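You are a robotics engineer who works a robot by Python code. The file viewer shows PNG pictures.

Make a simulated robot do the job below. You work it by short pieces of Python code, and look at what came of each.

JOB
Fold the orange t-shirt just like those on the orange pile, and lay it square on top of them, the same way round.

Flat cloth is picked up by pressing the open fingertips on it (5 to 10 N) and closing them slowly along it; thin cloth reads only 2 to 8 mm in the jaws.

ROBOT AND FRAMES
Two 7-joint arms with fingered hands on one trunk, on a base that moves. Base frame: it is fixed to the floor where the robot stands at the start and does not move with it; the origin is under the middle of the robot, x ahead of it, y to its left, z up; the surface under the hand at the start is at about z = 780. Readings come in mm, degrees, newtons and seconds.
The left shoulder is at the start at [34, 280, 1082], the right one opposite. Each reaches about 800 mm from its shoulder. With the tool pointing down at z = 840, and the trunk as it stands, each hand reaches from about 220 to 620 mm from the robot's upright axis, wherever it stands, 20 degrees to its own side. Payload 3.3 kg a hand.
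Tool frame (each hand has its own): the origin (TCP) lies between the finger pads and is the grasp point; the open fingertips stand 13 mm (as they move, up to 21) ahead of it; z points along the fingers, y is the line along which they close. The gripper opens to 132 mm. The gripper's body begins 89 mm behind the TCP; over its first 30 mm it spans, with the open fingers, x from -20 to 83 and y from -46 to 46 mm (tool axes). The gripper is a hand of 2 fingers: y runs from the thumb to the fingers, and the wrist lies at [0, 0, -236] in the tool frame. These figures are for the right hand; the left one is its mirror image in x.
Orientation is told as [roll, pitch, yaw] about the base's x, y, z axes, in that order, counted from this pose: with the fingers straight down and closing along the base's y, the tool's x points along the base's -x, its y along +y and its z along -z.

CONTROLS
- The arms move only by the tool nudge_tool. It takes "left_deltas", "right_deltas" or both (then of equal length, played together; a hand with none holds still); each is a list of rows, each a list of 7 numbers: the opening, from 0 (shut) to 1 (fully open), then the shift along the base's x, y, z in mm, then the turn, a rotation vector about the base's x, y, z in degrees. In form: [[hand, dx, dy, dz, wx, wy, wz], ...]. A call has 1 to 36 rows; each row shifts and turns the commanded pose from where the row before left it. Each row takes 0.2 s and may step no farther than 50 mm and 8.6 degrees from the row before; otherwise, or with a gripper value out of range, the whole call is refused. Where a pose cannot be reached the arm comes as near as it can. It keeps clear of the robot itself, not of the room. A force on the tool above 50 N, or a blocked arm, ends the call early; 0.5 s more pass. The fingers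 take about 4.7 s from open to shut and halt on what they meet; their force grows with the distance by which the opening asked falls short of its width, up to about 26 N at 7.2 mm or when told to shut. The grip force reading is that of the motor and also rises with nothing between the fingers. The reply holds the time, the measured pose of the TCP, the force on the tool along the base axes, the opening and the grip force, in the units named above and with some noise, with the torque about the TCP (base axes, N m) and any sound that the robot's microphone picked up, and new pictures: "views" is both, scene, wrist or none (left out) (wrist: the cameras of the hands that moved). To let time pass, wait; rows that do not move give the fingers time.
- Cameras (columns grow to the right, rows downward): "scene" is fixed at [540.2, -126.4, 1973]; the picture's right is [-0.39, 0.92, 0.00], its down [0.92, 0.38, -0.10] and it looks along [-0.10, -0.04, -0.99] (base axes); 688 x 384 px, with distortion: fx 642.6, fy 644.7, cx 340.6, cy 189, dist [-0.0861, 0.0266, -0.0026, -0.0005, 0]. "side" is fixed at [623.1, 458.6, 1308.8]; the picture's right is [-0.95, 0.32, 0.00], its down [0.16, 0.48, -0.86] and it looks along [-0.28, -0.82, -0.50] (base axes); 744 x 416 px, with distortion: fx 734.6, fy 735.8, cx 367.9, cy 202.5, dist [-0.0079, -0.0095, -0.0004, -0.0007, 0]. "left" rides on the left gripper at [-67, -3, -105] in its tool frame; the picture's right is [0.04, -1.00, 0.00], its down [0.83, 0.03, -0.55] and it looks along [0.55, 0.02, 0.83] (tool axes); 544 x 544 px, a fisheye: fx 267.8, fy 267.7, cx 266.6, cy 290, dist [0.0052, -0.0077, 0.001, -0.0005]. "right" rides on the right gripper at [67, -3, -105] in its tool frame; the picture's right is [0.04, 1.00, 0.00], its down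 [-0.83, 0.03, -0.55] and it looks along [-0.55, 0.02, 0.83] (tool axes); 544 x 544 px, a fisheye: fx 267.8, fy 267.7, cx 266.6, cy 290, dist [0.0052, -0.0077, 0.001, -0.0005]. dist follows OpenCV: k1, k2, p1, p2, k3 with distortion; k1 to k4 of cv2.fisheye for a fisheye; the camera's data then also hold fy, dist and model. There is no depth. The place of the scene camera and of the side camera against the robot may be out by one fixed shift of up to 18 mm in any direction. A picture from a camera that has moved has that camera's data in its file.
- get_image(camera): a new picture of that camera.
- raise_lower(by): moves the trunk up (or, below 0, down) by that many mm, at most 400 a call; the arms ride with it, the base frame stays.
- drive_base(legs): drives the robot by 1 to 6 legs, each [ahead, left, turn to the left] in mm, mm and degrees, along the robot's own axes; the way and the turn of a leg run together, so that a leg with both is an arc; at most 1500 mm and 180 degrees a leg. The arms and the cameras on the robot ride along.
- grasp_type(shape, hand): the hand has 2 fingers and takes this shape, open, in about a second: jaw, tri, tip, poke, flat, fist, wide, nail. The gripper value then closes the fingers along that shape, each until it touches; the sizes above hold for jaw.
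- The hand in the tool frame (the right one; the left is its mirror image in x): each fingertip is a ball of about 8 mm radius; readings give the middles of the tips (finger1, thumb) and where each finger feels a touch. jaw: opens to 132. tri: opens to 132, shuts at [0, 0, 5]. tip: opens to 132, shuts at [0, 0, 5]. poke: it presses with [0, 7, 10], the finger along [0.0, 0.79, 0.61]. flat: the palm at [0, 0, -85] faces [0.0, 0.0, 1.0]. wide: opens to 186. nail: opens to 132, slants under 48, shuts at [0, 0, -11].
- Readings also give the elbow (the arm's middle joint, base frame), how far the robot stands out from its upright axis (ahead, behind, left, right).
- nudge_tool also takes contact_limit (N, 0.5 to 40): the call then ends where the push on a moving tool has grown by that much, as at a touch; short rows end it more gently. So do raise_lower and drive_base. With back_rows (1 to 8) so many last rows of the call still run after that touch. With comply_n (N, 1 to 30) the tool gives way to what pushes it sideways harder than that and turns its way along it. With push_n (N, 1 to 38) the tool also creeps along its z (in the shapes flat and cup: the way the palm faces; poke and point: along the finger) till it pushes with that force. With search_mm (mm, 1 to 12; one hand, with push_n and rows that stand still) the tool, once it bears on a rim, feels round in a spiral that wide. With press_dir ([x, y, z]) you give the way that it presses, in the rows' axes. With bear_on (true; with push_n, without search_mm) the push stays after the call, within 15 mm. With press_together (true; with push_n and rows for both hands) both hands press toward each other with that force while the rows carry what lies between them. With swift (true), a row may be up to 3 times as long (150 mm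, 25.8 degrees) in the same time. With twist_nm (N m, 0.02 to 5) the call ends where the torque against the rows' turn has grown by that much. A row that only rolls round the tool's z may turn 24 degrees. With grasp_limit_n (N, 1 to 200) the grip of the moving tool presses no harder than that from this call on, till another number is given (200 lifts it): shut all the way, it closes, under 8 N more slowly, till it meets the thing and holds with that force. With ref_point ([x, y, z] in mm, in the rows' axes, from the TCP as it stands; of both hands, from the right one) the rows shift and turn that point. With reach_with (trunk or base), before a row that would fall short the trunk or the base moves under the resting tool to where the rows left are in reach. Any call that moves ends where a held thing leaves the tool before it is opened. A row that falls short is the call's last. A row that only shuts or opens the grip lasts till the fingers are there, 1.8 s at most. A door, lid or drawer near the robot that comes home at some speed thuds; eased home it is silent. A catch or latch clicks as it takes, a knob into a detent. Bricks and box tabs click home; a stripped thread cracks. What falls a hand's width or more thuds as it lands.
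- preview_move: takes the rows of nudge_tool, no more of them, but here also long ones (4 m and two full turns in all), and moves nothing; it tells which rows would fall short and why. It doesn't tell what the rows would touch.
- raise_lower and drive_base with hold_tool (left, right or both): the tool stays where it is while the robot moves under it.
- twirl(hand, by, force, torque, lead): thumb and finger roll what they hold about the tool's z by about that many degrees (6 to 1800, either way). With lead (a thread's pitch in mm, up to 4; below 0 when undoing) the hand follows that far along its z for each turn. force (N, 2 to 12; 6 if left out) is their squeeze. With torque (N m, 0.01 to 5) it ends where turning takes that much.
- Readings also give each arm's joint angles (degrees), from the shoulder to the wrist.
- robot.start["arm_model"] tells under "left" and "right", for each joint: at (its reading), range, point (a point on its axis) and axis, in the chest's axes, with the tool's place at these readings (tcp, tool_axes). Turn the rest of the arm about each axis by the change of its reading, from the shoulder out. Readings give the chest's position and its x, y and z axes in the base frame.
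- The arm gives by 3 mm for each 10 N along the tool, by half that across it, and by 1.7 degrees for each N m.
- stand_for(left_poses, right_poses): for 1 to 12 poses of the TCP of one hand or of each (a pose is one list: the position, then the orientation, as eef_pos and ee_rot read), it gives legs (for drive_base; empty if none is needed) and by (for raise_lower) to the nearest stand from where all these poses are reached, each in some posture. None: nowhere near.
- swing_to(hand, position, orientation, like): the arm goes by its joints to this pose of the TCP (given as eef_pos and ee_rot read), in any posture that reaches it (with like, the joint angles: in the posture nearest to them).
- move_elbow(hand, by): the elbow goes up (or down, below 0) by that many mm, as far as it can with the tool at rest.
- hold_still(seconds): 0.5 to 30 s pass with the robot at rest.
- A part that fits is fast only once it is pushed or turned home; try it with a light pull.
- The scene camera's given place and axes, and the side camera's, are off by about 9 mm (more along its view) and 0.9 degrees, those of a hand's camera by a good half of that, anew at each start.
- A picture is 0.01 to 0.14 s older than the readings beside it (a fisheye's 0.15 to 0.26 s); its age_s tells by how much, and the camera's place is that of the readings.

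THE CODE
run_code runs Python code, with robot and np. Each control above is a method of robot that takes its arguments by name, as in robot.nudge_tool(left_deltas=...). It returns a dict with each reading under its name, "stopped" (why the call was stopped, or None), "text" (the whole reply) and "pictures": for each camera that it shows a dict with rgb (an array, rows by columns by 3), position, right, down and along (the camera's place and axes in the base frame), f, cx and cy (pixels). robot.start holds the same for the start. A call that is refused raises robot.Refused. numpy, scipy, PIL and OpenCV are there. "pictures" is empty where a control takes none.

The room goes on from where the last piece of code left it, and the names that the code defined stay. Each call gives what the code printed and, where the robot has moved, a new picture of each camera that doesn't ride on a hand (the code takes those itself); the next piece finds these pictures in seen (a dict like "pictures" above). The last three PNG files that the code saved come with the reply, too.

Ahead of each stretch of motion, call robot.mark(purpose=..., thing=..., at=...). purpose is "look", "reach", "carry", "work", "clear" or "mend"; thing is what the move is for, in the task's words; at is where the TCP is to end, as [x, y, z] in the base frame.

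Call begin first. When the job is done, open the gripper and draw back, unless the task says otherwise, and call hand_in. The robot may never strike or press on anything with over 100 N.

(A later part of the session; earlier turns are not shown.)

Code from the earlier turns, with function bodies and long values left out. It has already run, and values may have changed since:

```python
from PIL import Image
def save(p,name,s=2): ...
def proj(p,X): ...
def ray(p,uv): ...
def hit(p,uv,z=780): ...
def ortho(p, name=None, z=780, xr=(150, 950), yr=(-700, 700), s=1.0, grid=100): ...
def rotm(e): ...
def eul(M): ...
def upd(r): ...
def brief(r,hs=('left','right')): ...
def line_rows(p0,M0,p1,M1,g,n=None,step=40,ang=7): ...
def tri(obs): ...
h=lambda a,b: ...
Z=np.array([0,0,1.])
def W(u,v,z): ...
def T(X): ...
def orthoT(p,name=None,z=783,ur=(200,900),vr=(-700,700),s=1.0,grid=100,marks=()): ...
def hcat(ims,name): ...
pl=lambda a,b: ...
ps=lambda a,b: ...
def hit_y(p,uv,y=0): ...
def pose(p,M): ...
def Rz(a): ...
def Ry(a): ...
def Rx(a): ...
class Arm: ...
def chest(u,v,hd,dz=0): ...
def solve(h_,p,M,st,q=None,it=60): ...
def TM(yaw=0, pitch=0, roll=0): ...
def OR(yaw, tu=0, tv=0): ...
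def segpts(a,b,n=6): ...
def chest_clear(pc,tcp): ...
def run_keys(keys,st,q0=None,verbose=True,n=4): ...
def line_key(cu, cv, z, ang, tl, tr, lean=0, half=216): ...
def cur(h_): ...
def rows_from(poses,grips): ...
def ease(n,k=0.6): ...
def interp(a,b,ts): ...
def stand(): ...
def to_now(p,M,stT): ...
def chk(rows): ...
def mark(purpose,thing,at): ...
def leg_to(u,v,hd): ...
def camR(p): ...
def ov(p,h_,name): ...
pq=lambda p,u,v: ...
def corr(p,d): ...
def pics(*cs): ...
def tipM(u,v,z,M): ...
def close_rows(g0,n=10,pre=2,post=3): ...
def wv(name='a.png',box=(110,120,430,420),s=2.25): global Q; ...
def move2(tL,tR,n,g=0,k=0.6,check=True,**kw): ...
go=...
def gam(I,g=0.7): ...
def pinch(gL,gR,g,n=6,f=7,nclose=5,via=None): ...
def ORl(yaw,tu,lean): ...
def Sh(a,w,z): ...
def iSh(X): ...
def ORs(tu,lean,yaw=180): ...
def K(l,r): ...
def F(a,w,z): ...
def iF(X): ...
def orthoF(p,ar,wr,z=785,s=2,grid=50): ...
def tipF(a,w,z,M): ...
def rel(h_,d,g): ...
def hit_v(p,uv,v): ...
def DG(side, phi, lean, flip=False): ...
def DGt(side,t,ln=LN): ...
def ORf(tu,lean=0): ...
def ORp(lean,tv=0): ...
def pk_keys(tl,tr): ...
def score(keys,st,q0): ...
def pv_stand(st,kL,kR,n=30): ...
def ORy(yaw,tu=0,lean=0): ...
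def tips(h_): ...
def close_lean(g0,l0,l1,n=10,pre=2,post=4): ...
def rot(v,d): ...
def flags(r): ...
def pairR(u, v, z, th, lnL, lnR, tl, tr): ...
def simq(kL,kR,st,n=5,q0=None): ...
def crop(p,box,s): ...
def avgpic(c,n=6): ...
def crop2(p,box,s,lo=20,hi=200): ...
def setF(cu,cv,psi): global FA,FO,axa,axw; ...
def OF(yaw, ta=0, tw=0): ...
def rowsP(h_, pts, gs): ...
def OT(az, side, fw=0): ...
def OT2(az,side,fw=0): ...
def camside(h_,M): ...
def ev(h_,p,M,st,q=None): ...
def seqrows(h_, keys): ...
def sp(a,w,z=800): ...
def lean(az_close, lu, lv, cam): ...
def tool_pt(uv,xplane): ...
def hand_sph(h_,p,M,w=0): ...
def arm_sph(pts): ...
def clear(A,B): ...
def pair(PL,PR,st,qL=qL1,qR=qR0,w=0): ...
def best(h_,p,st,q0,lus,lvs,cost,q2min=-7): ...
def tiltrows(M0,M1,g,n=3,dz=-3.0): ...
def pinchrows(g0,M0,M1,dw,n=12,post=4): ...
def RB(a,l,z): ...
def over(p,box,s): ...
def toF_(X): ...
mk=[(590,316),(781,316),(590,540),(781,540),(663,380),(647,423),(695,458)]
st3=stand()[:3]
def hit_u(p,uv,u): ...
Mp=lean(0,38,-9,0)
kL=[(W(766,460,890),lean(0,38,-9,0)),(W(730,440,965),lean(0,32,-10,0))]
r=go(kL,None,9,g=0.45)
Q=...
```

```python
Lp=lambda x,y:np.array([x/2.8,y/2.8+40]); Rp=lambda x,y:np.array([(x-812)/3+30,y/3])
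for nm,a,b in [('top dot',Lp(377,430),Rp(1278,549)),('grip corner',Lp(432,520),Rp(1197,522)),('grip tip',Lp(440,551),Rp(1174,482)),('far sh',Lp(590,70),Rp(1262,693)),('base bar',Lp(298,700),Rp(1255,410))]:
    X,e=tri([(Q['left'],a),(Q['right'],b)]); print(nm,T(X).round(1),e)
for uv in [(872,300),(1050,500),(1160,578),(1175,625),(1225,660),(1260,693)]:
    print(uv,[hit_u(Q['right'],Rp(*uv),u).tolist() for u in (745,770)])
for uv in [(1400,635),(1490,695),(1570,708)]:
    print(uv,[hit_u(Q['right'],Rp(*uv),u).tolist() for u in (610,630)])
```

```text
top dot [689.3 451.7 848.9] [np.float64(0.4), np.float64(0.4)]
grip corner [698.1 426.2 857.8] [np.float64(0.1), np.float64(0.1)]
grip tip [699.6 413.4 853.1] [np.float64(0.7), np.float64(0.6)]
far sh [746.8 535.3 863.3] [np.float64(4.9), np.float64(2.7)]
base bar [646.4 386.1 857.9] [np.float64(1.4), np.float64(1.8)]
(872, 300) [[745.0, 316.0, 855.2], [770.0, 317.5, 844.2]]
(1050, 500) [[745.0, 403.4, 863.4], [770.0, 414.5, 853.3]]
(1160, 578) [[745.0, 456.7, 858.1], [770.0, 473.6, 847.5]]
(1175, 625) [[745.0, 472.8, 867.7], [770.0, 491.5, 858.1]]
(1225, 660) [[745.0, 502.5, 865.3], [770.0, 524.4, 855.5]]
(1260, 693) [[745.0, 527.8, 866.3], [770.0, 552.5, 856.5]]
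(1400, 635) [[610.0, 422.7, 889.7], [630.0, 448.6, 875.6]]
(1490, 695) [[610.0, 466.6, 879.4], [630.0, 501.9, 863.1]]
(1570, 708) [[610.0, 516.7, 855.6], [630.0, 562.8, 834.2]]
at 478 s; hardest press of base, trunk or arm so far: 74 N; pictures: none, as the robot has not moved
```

```python
Ml=lean(0,35,-10,0); Mr=lean(-7,22,53,0)
kL=[(W(752,478,915),lean(0,34,-10,0)),(W(757,484,885),Ml)]
kR=[(W(612,450,905),lean(-5,23,49,0)),(W(628,463,880),Mr)]
dL=(W(757,484,851),Ml); dR=(W(628,463,847),Mr)
eL=(W(770,486,851),lean(0,38,-10,0)); eR=(W(616,464,847),Mr)
for a,b in zip(kL+[dL,eL],kR+[dR,eR]): print(pair(a,b,st3,w=6))
mark('reach','orange t-shirt',dL[0])
r=go(kL,kR,9,g=0.05,s=np.array([0,0.65,1]))
if r: r=go([dL],[dR],5,g=0.05,contact_limit=4)
if r:
    flags(r); print(T(cur('left')[0]),T(cur('right')[0])); Q={c:avgpic(c,3) for c in ('left','right')}
    hcat([gam(Image.fromarray(Q[c]['rgb']).resize((816,816))) for c in Q],'b.png')
```

```text
{'eL': np.float64(0.0), 'eR': np.float64(0.0), 'qL': array([ 109.,   -2., -124.,   28.,  -46.,   30.,  -49.]), 'qR': array([ 95.,  -4., -88.,  73., -45., -26.,   4.]), 'clr': 57, 'elb': array([ 368.,  512., 1140.]), 'lowL': 967, 'lowR': 900}
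{'eL': np.float64(0.0), 'eR': np.float64(0.0), 'qL': array([ 105.,   -0., -122.,   29.,  -43.,   25.,  -51.]), 'qR': array([ 89.,  -5., -89.,  68., -35., -27.,  -3.]), 'clr': 42, 'elb': array([ 370.,  520., 1122.]), 'lowL': 936, 'lowR': 868}
{'eL': np.float64(0.0), 'eR': np.float64(0.0), 'qL': array([ 101.,    0., -121.,   30.,  -41.,   22.,  -51.]), 'qR': array([ 85.,  -5., -91.,  67., -30., -28.,  -7.]), 'clr': 42, 'elb': array([ 371.,  524., 1103.]), 'lowL': 902, 'lowR': 835}
{'eL': np.float64(0.0), 'eR': np.float64(0.0), 'qL': array([ 100.,   -0., -122.,   28.,  -37.,   21.,  -51.]), 'qR': array([ 84.,  -5., -91.,  70., -31., -30.,  -6.]), 'clr': 62, 'elb': array([ 372.,  521., 1096.]), 'lowL': 898, 'lowR': 835}
t 480.4 stopped None
left [666.7 603.9 884.9] [-34.8  10.   99.3] F [0.2, 0.3, 0.7] w 5.4 gf 0.1 q [ 107.    0. -125.   33.  -41.   26.  -47.]
right [541.9 561.4 880.2] [-21.9 -53.   92.4] F [-0.5, 0.7, 0.3] w 6.1 gf 0.0 q [  98.   -5. -103.   72.  -30.  -22.   11.]
t 482.2 stopped None
left [666.  603.4 851. ] [-34.7  10.   99.8] F [0.0, 0.5, 1.6] w 5.4 gf 0.0 q [ 103.    1. -124.   34.  -39.   22.  -47.]
right [541.6 561.4 847. ] [-22.  -53.1  92.4] F [-0.1, 0.3, 0.6] w 6.1 gf 0.0 q [  94.   -6. -105.   70.  -26.  -24.    8.]
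['hardest press of base, trunk or arm so far: 74 N', 'stops so far: 1']
[757.30162246 483.88202346 851.        ] [627.63942808 463.21622199 847.        ]
at 482 s; hardest press of base, trunk or arm so far: 74 N; pictures: scene, side, b.png
```

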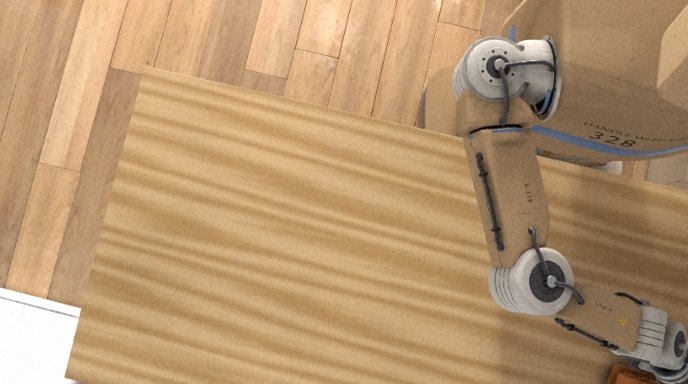

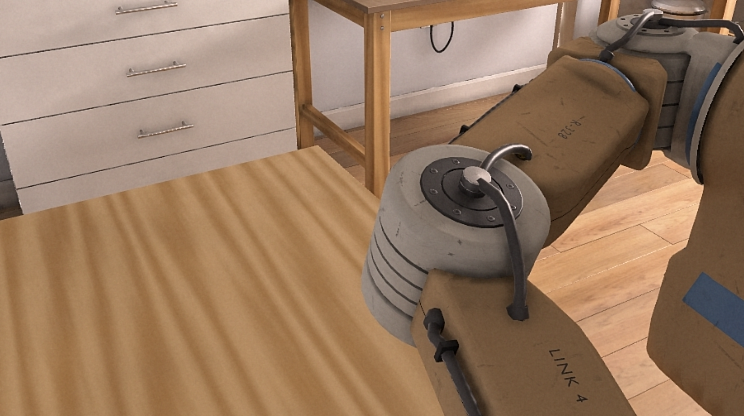

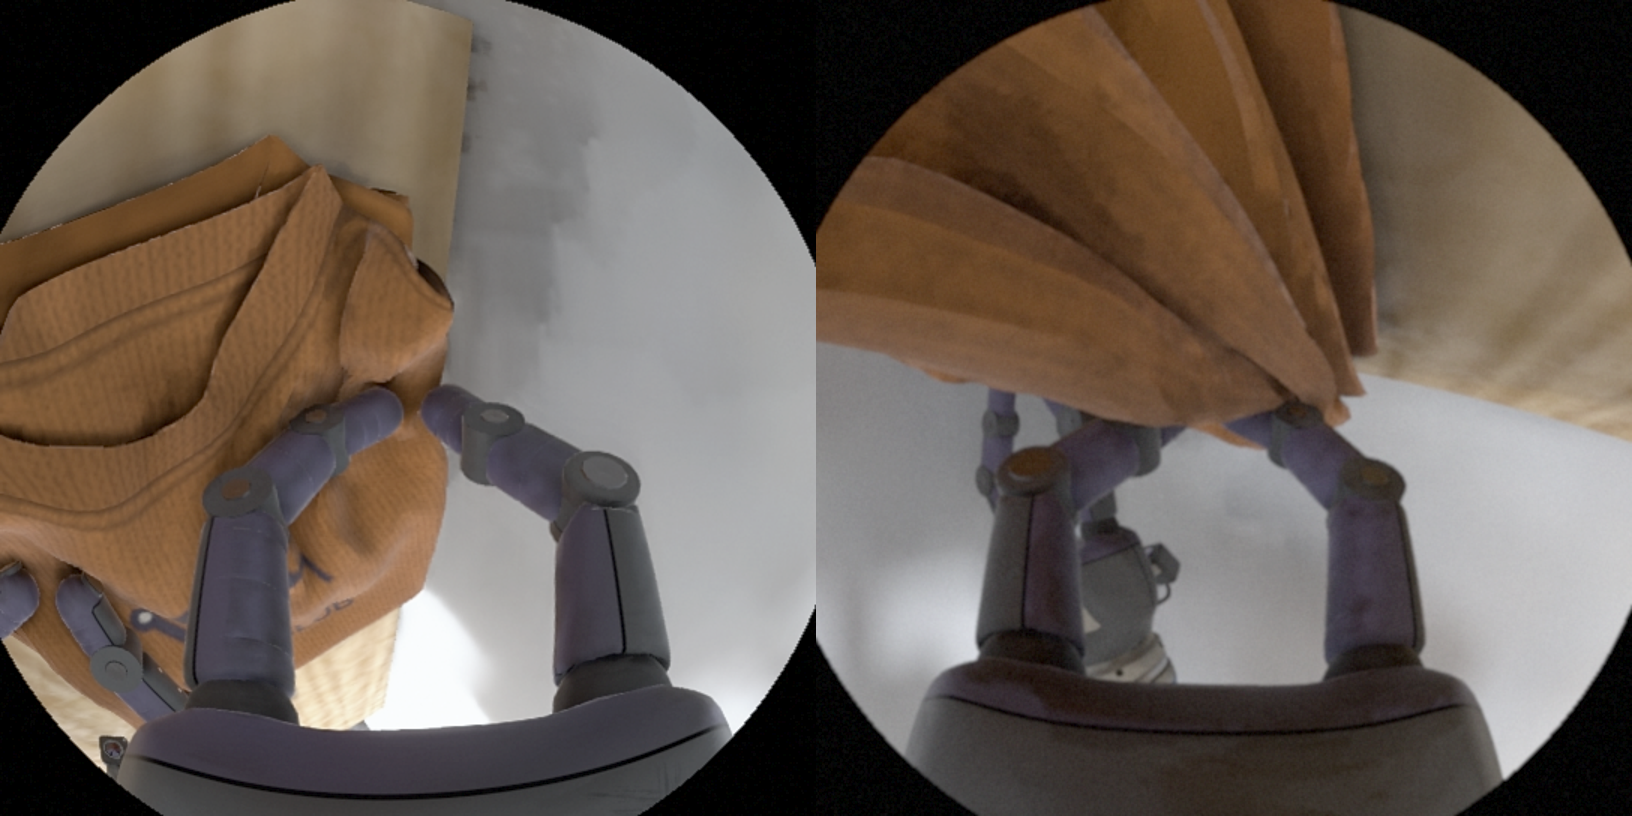

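```python
kL=[(W(759,484.5,850.5),lean(0,35.5,-10,0)),(W(773,489,851),lean(0,39,-10,0))]
kR=[(W(627,463,844),Mr),(W(614,464,844),Mr)]
print(pair(kL[-1],kR[-1],st3,w=6))
mark('work','orange t-shirt',kL[-1][0])
r=go(kL,kR,6,g=0.05,s=np.array([0,0.25,1]),contact_limit=5)
if r:
    flags(r); Q={c:avgpic(c,3) for c in ('left','right')}
    hcat([gam(Image.fromarray(Q[c]['rgb']).resize((816,816))) for c in Q],'b.png')
    gam(orthoT(Q['left'],z=840,ur=(540,850),vr=(260,620),s=2.4,grid=50,marks=mk)).save('a.png')
```

```text
{'eL': np.float64(0.0), 'eR': np.float64(0.0), 'qL': array([  99.,    1., -121.,   28.,  -36.,   20.,  -51.]), 'qR': array([ 84.,  -5., -91.,  70., -31., -30.,  -6.]), 'clr': 66, 'elb': array([ 372.,  524., 1095.]), 'lowL': 896, 'lowR': 832}
t 484.3 stopped None
left [679.6 611.1 850.5] [-39.4   9.9  99.4] F [-0.7, 0.5, 1.8] w 6.5 gf 0.0 q [ 102.    3. -122.   36.  -35.   17.  -48.]
right [528.3 560.  843.9] [-21.9 -53.   92.8] F [0.7, 0.0, 1.4] w 6.5 gf 0.0 q [  94.   -5. -105.   73.  -26.  -26.    9.]
['hardest press of base, trunk or arm so far: 74 N', 'stops so far: 1']
at 484 s; hardest press of base, trunk or arm so far: 74 N; pictures: scene, side, b.png, a.png
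```

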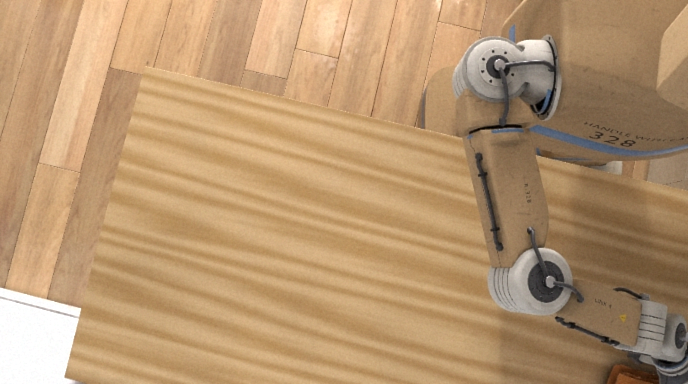

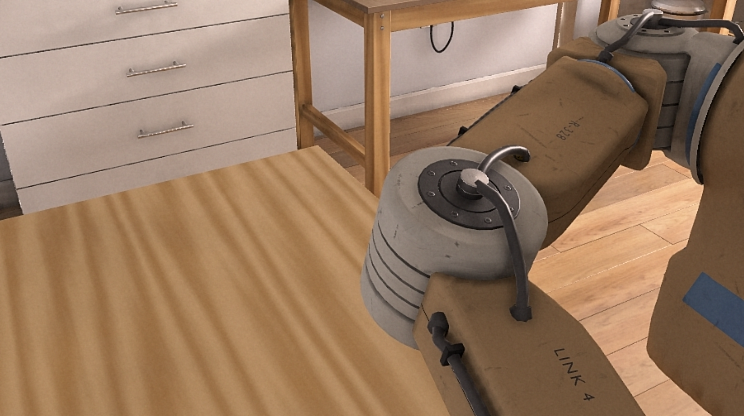

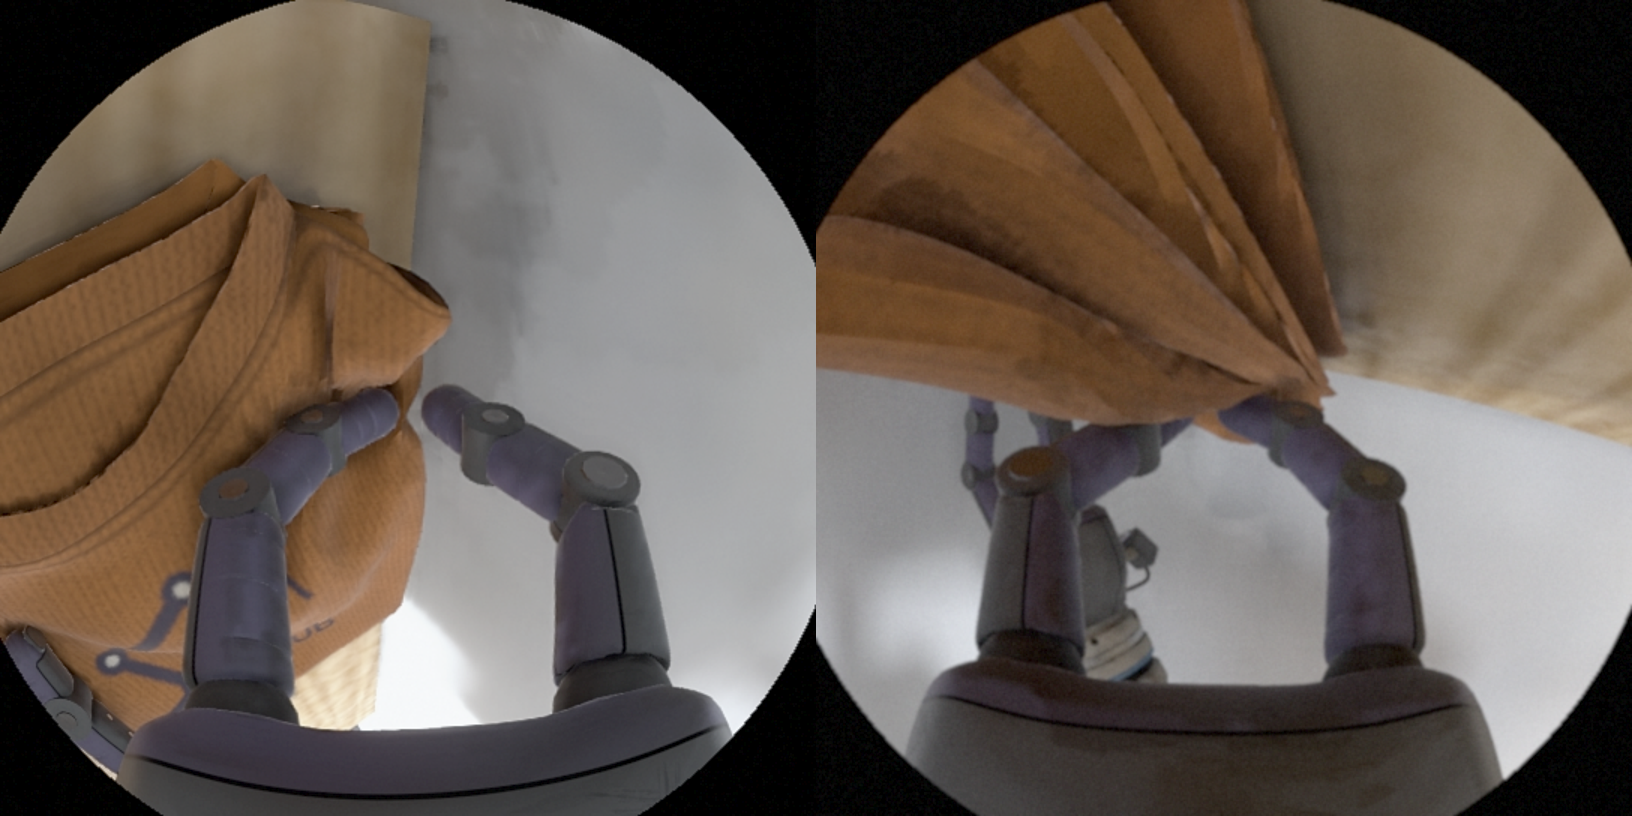

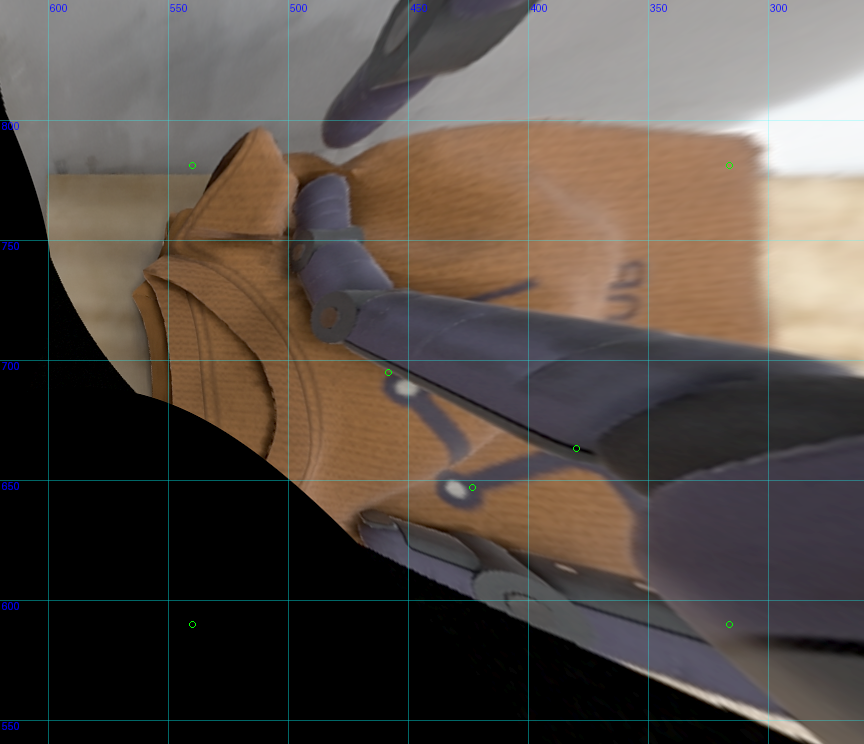

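```python
pL,ML=cur('left'); pR,MR=cur('right')
kL=[(pL+28*Z,ML),(W(760,478,920),lean(0,37,-10,0)),(W(722,455,985),lean(0,31,-10,0))]
kR=[(pR+28*Z,MR),(W(598,448,905),lean(-5,23,49,0)),(W(565,405,950),lean(-3,25,41,0))]
for a,b in zip(kL,kR): print(pair(a,b,st3,w=60))
gs=[0.05]*4+list(np.linspace(0.1,0.6,9))
mark('clear','orange t-shirt',kL[-1][0])
r=go(kL,kR,13,g=(gs,gs),s=np.array([0,0.22,0.55,1]))
if r:
    flags(r); Q={c:avgpic(c,6) for c in ('left','right')}
    hcat([crop2(Q['left'],(0,40,290,380),2.8,10,180),crop2(Q['right'],(30,0,350,280),3,10,180)],'b.png')
    hcat([gam(orthoT(Q[c],z=845,ur=(540,850),vr=(260,620),s=2.4,grid=50,marks=mk)) for c in Q],'a.png')
```

```text
{'eL': np.float64(0.0), 'eR': np.float64(0.0), 'qL': array([ 103.,    2., -120.,   32.,  -39.,   19.,  -51.]), 'qR': array([ 88.,  -4., -89.,  71., -35., -29.,  -2.]), 'clr': 41, 'elb': array([ 369.,  531., 1113.]), 'lowL': 923, 'lowR': 860}
{'eL': np.float64(0.0), 'eR': np.float64(0.0), 'qL': array([ 109.,    1., -121.,   33.,  -44.,   24.,  -49.]), 'qR': array([ 95.,  -3., -88.,  77., -46., -29.,   6.]), 'clr': 47, 'elb': array([ 366.,  523., 1143.]), 'lowL': 968, 'lowR': 900}
{'eL': np.float64(0.0), 'eR': np.float64(0.0), 'qL': array([ 119.,   -3., -124.,   33.,  -54.,   36.,  -47.]), 'qR': array([113.,  -2., -94.,  89., -58., -19.,  27.]), 'clr': 65, 'elb': array([ 353.,  504., 1191.]), 'lowL': 1042, 'lowR': 961}
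t 487.5 stopped None
left [636.2 568.9 985.4] [-30.9  10.1 100. ] F [0.4, 0.6, 0.6] w 79.4 gf 0.0 q [ 121.   -2. -124.   36.  -54.   35.  -46.]
right [489.6 493.2 950.2] [-25.2 -41.2  96.6] F [-0.3, 0.6, 0.0] w 78.9 gf 0.1 q [114.  -2. -93.  91. -59. -20.  28.]
['hardest press of base, trunk or arm so far: 74 N', 'stops so far: 1']
at 488 s; hardest press of base, trunk or arm so far: 74 N; pictures: scene, side, b.png, a.png
```

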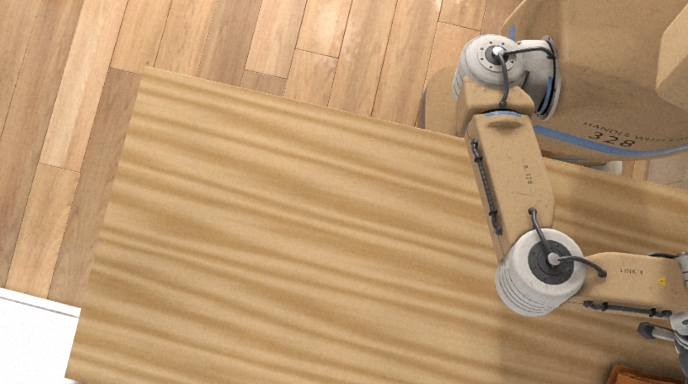

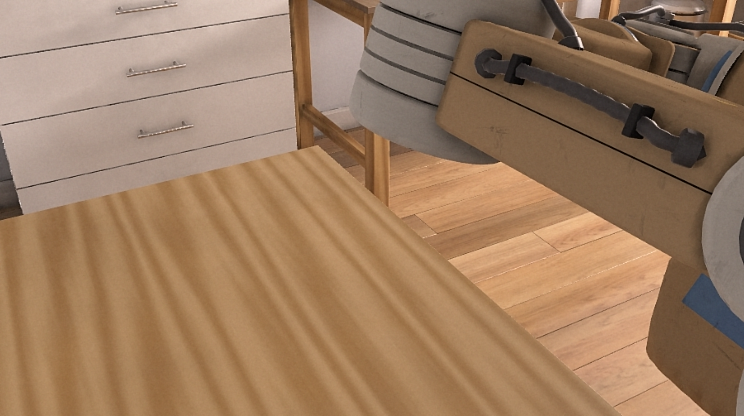

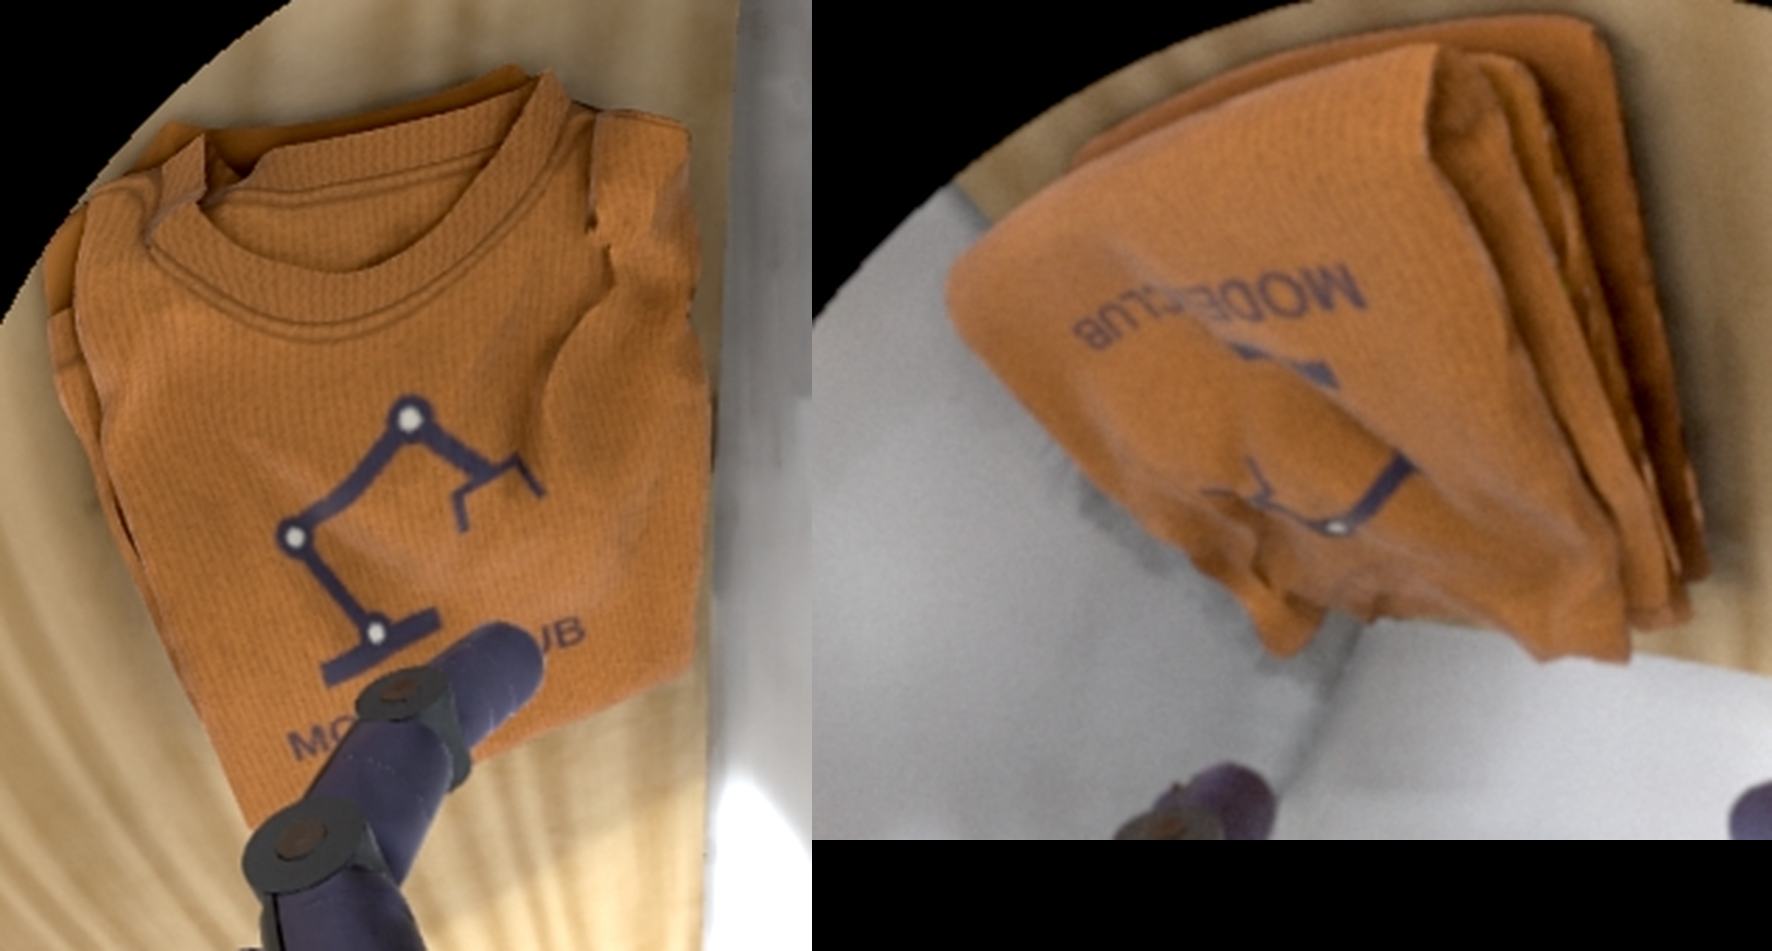

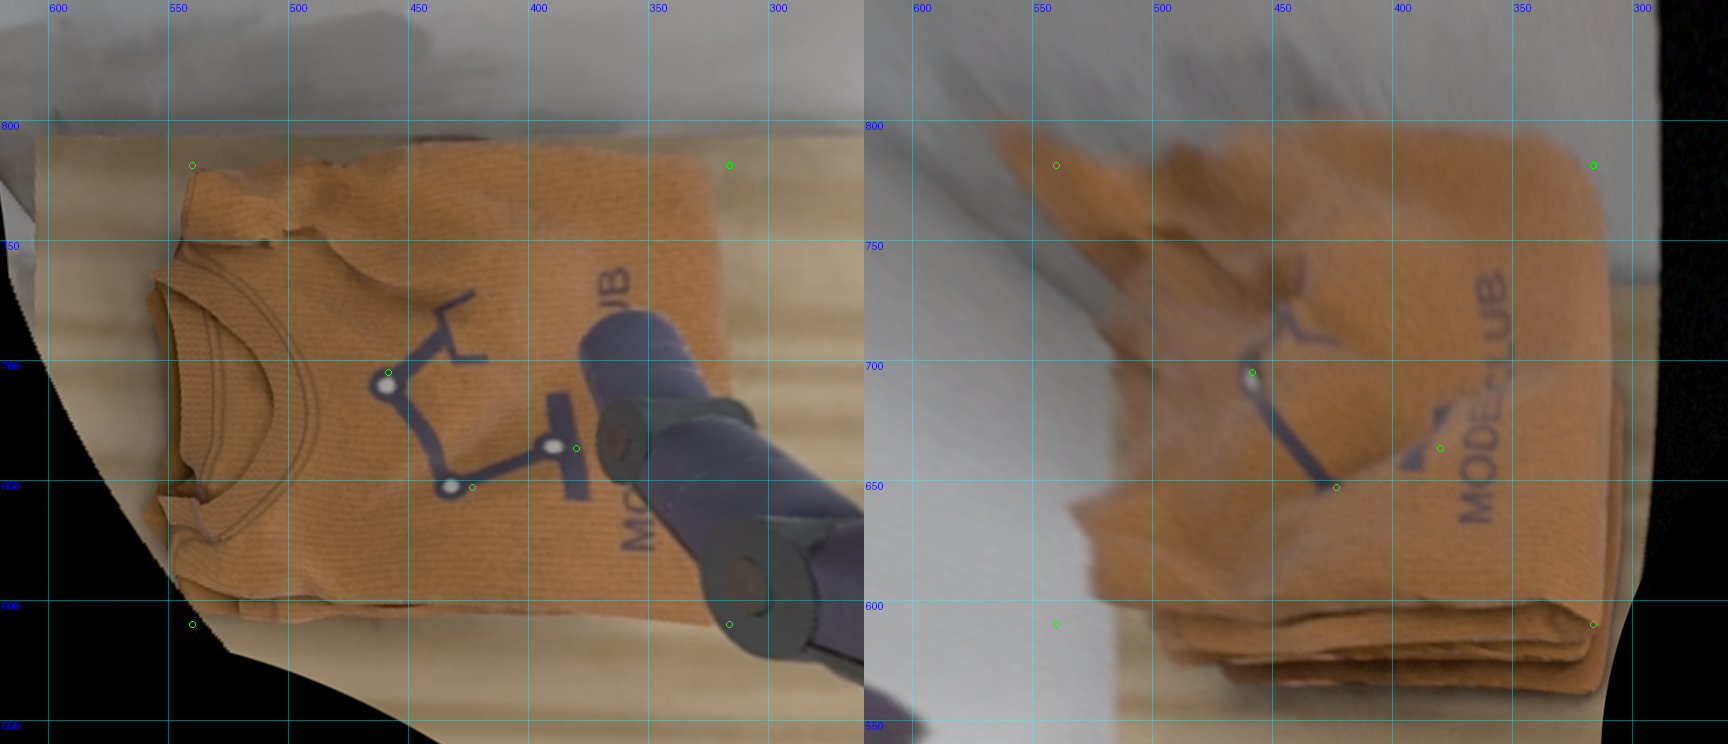

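```python
kL=[(W(610,400,1030),lean(0,14,-10,0))]; kR=[(W(480,270,1000),lean(0,20,22,0))]
print(pair(kL[0],kR[0],st3,w=132)); simq(kL,kR,stand())
a_=interp(cur('left'),kL[0],np.linspace(0,1,8)); b_=interp(cur('right'),kR[0],np.linspace(0,1,8))
print([round(clear(hand_sph('left',*x,w),hand_sph('right',*y,w))) for x,y,w in zip(a_,b_,np.linspace(80,132,8))])
ok=pair(kL[0],kR[0],st3,w=132)
if ok['elb'][1]<575 and ok['qL'][1]>-8 and ok['qR'][1]>-8 and ok['clr']>20:
    mark('clear','orange t-shirt',kL[0][0])
    r=go(kL,kR,11,g=1.0)
    if r:
        flags(r); Q={c:avgpic(c,6) for c in ('left','right')}
        hcat([gam(Image.fromarray(Q[c]['rgb']).resize((816,816))) for c in Q],'b.png')
        hcat([gam(orthoT(Q[c],z=845,ur=(540,850),vr=(260,620),s=2.4,grid=50,marks=mk)) for c in Q],'a.png')
```

```text
{'eL': np.float64(0.0), 'eR': np.float64(0.0), 'qL': array([ 136.,   -5., -130.,   50.,  -61.,   57.,  -37.]), 'qR': array([ 144.,    8., -101.,  114.,  -58.,   14.,   41.]), 'clr': 117, 'elb': array([ 315.,  486., 1259.]), 'lowL': 1102, 'lowR': 1049}
l 1 [ 135.   -5. -130.   49.  -62.   57.  -38.] 0 0 elb [ 315.  484. 1257.]
r 1 [143.   9. -99. 114. -60.  14.  40.] 0 0 elb [ 399.  -39. 1297.]
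[58, 65, 70, 77, 86, 96, 106, 117]
t 490.2 stopped None
left [ 534.8  495.5 1030.3] [-14.1  10.1  99.6] F [0.3, 0.4, 0.3] w 131.9 gf 0.0 q [ 134.   -6. -125.   44.  -71.   54.  -45.]
right [ 428.3  345.4 1000.1] [-20.1 -21.9 100. ] F [0.2, 0.0, -0.4] w 131.6 gf 0.2 q [138.  10. -92. 114. -68.  12.  39.]
['hardest press of base, trunk or arm so far: 74 N', 'stops so far: 1']
at 490 s; hardest press of base, trunk or arm so far: 74 N; pictures: scene, side, b.png, a.png
```

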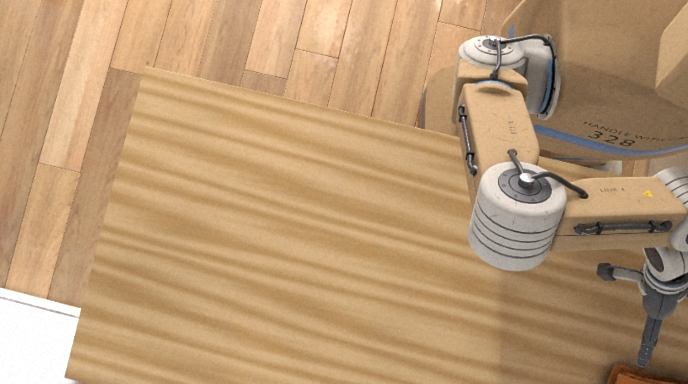

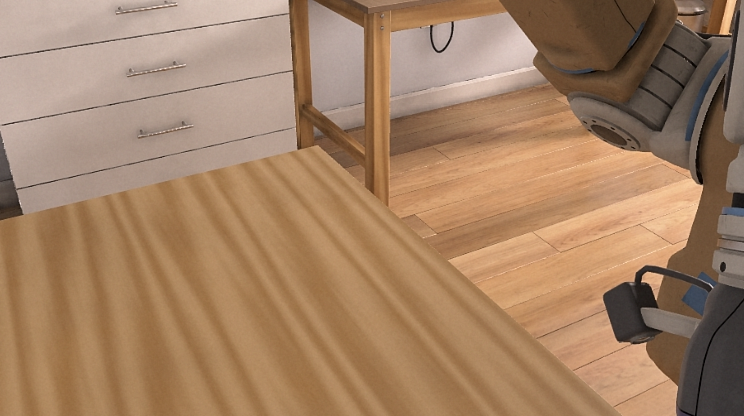

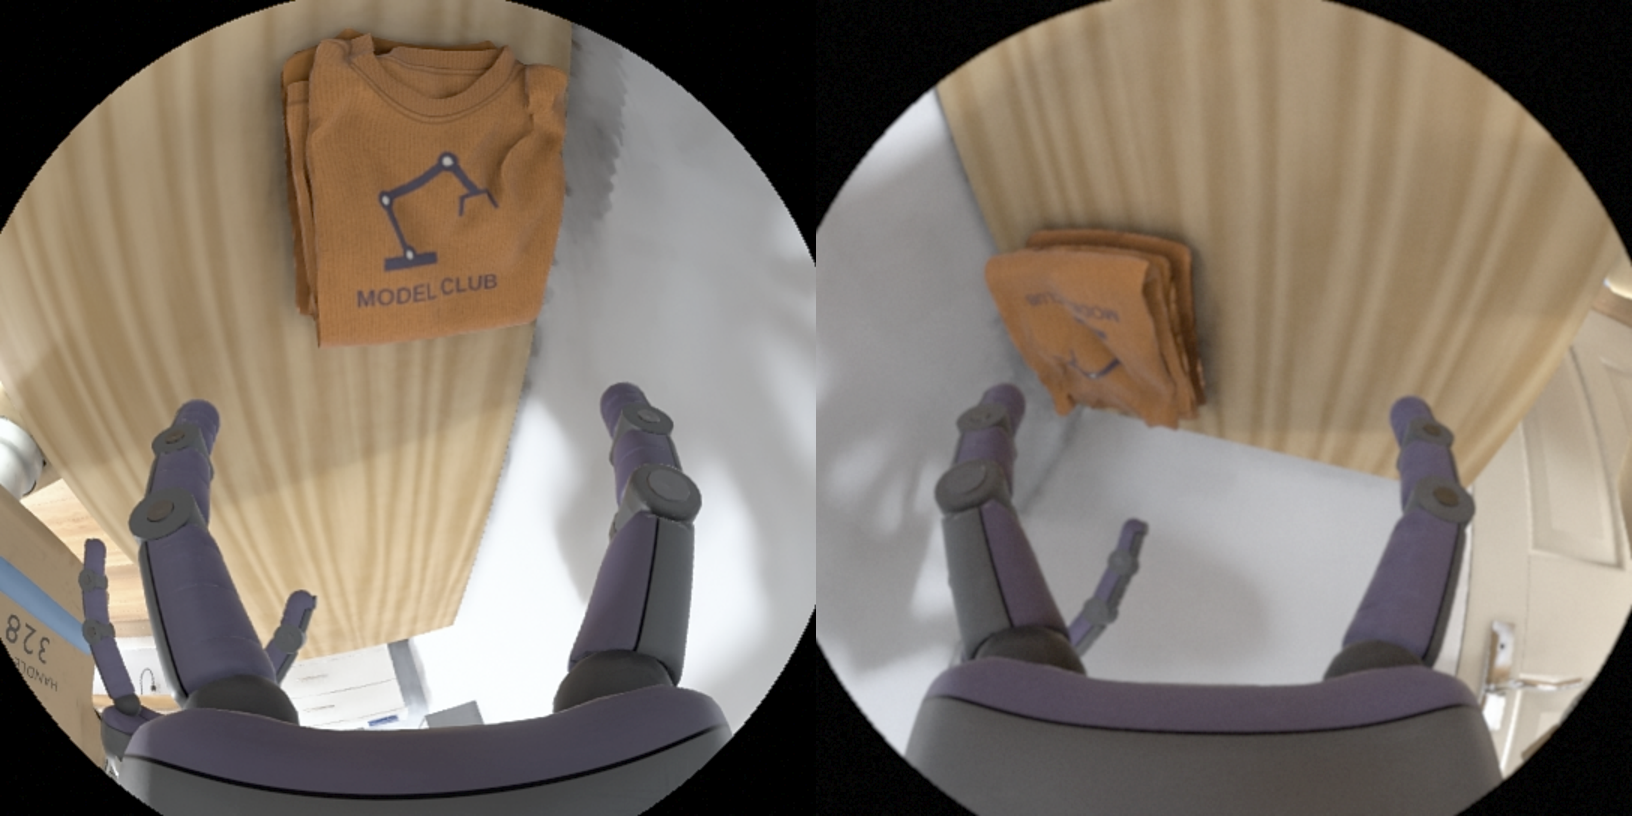

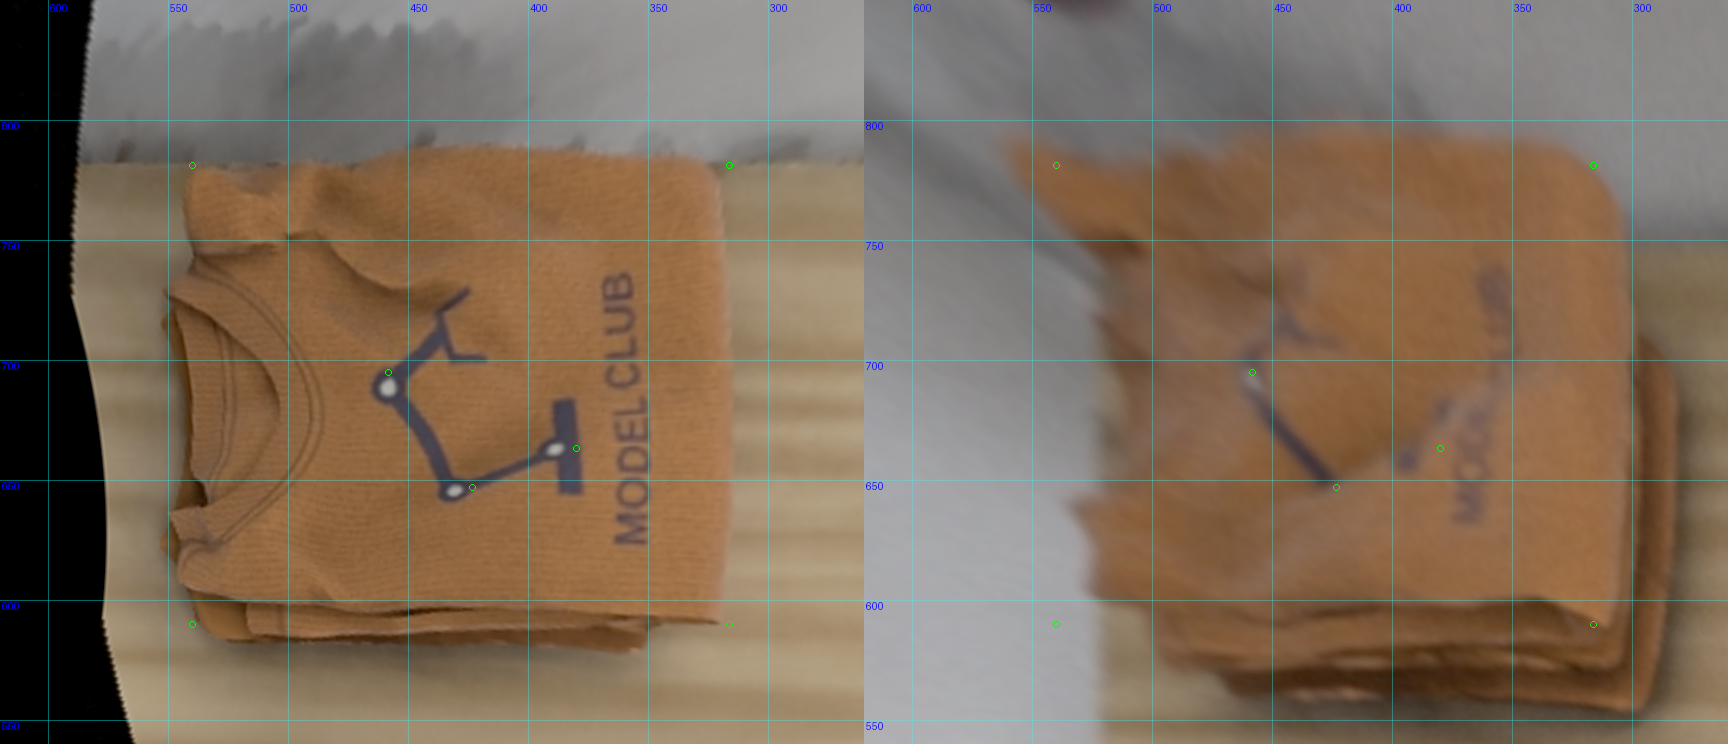

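Request:
hand_in()

```text
Handed in.
```

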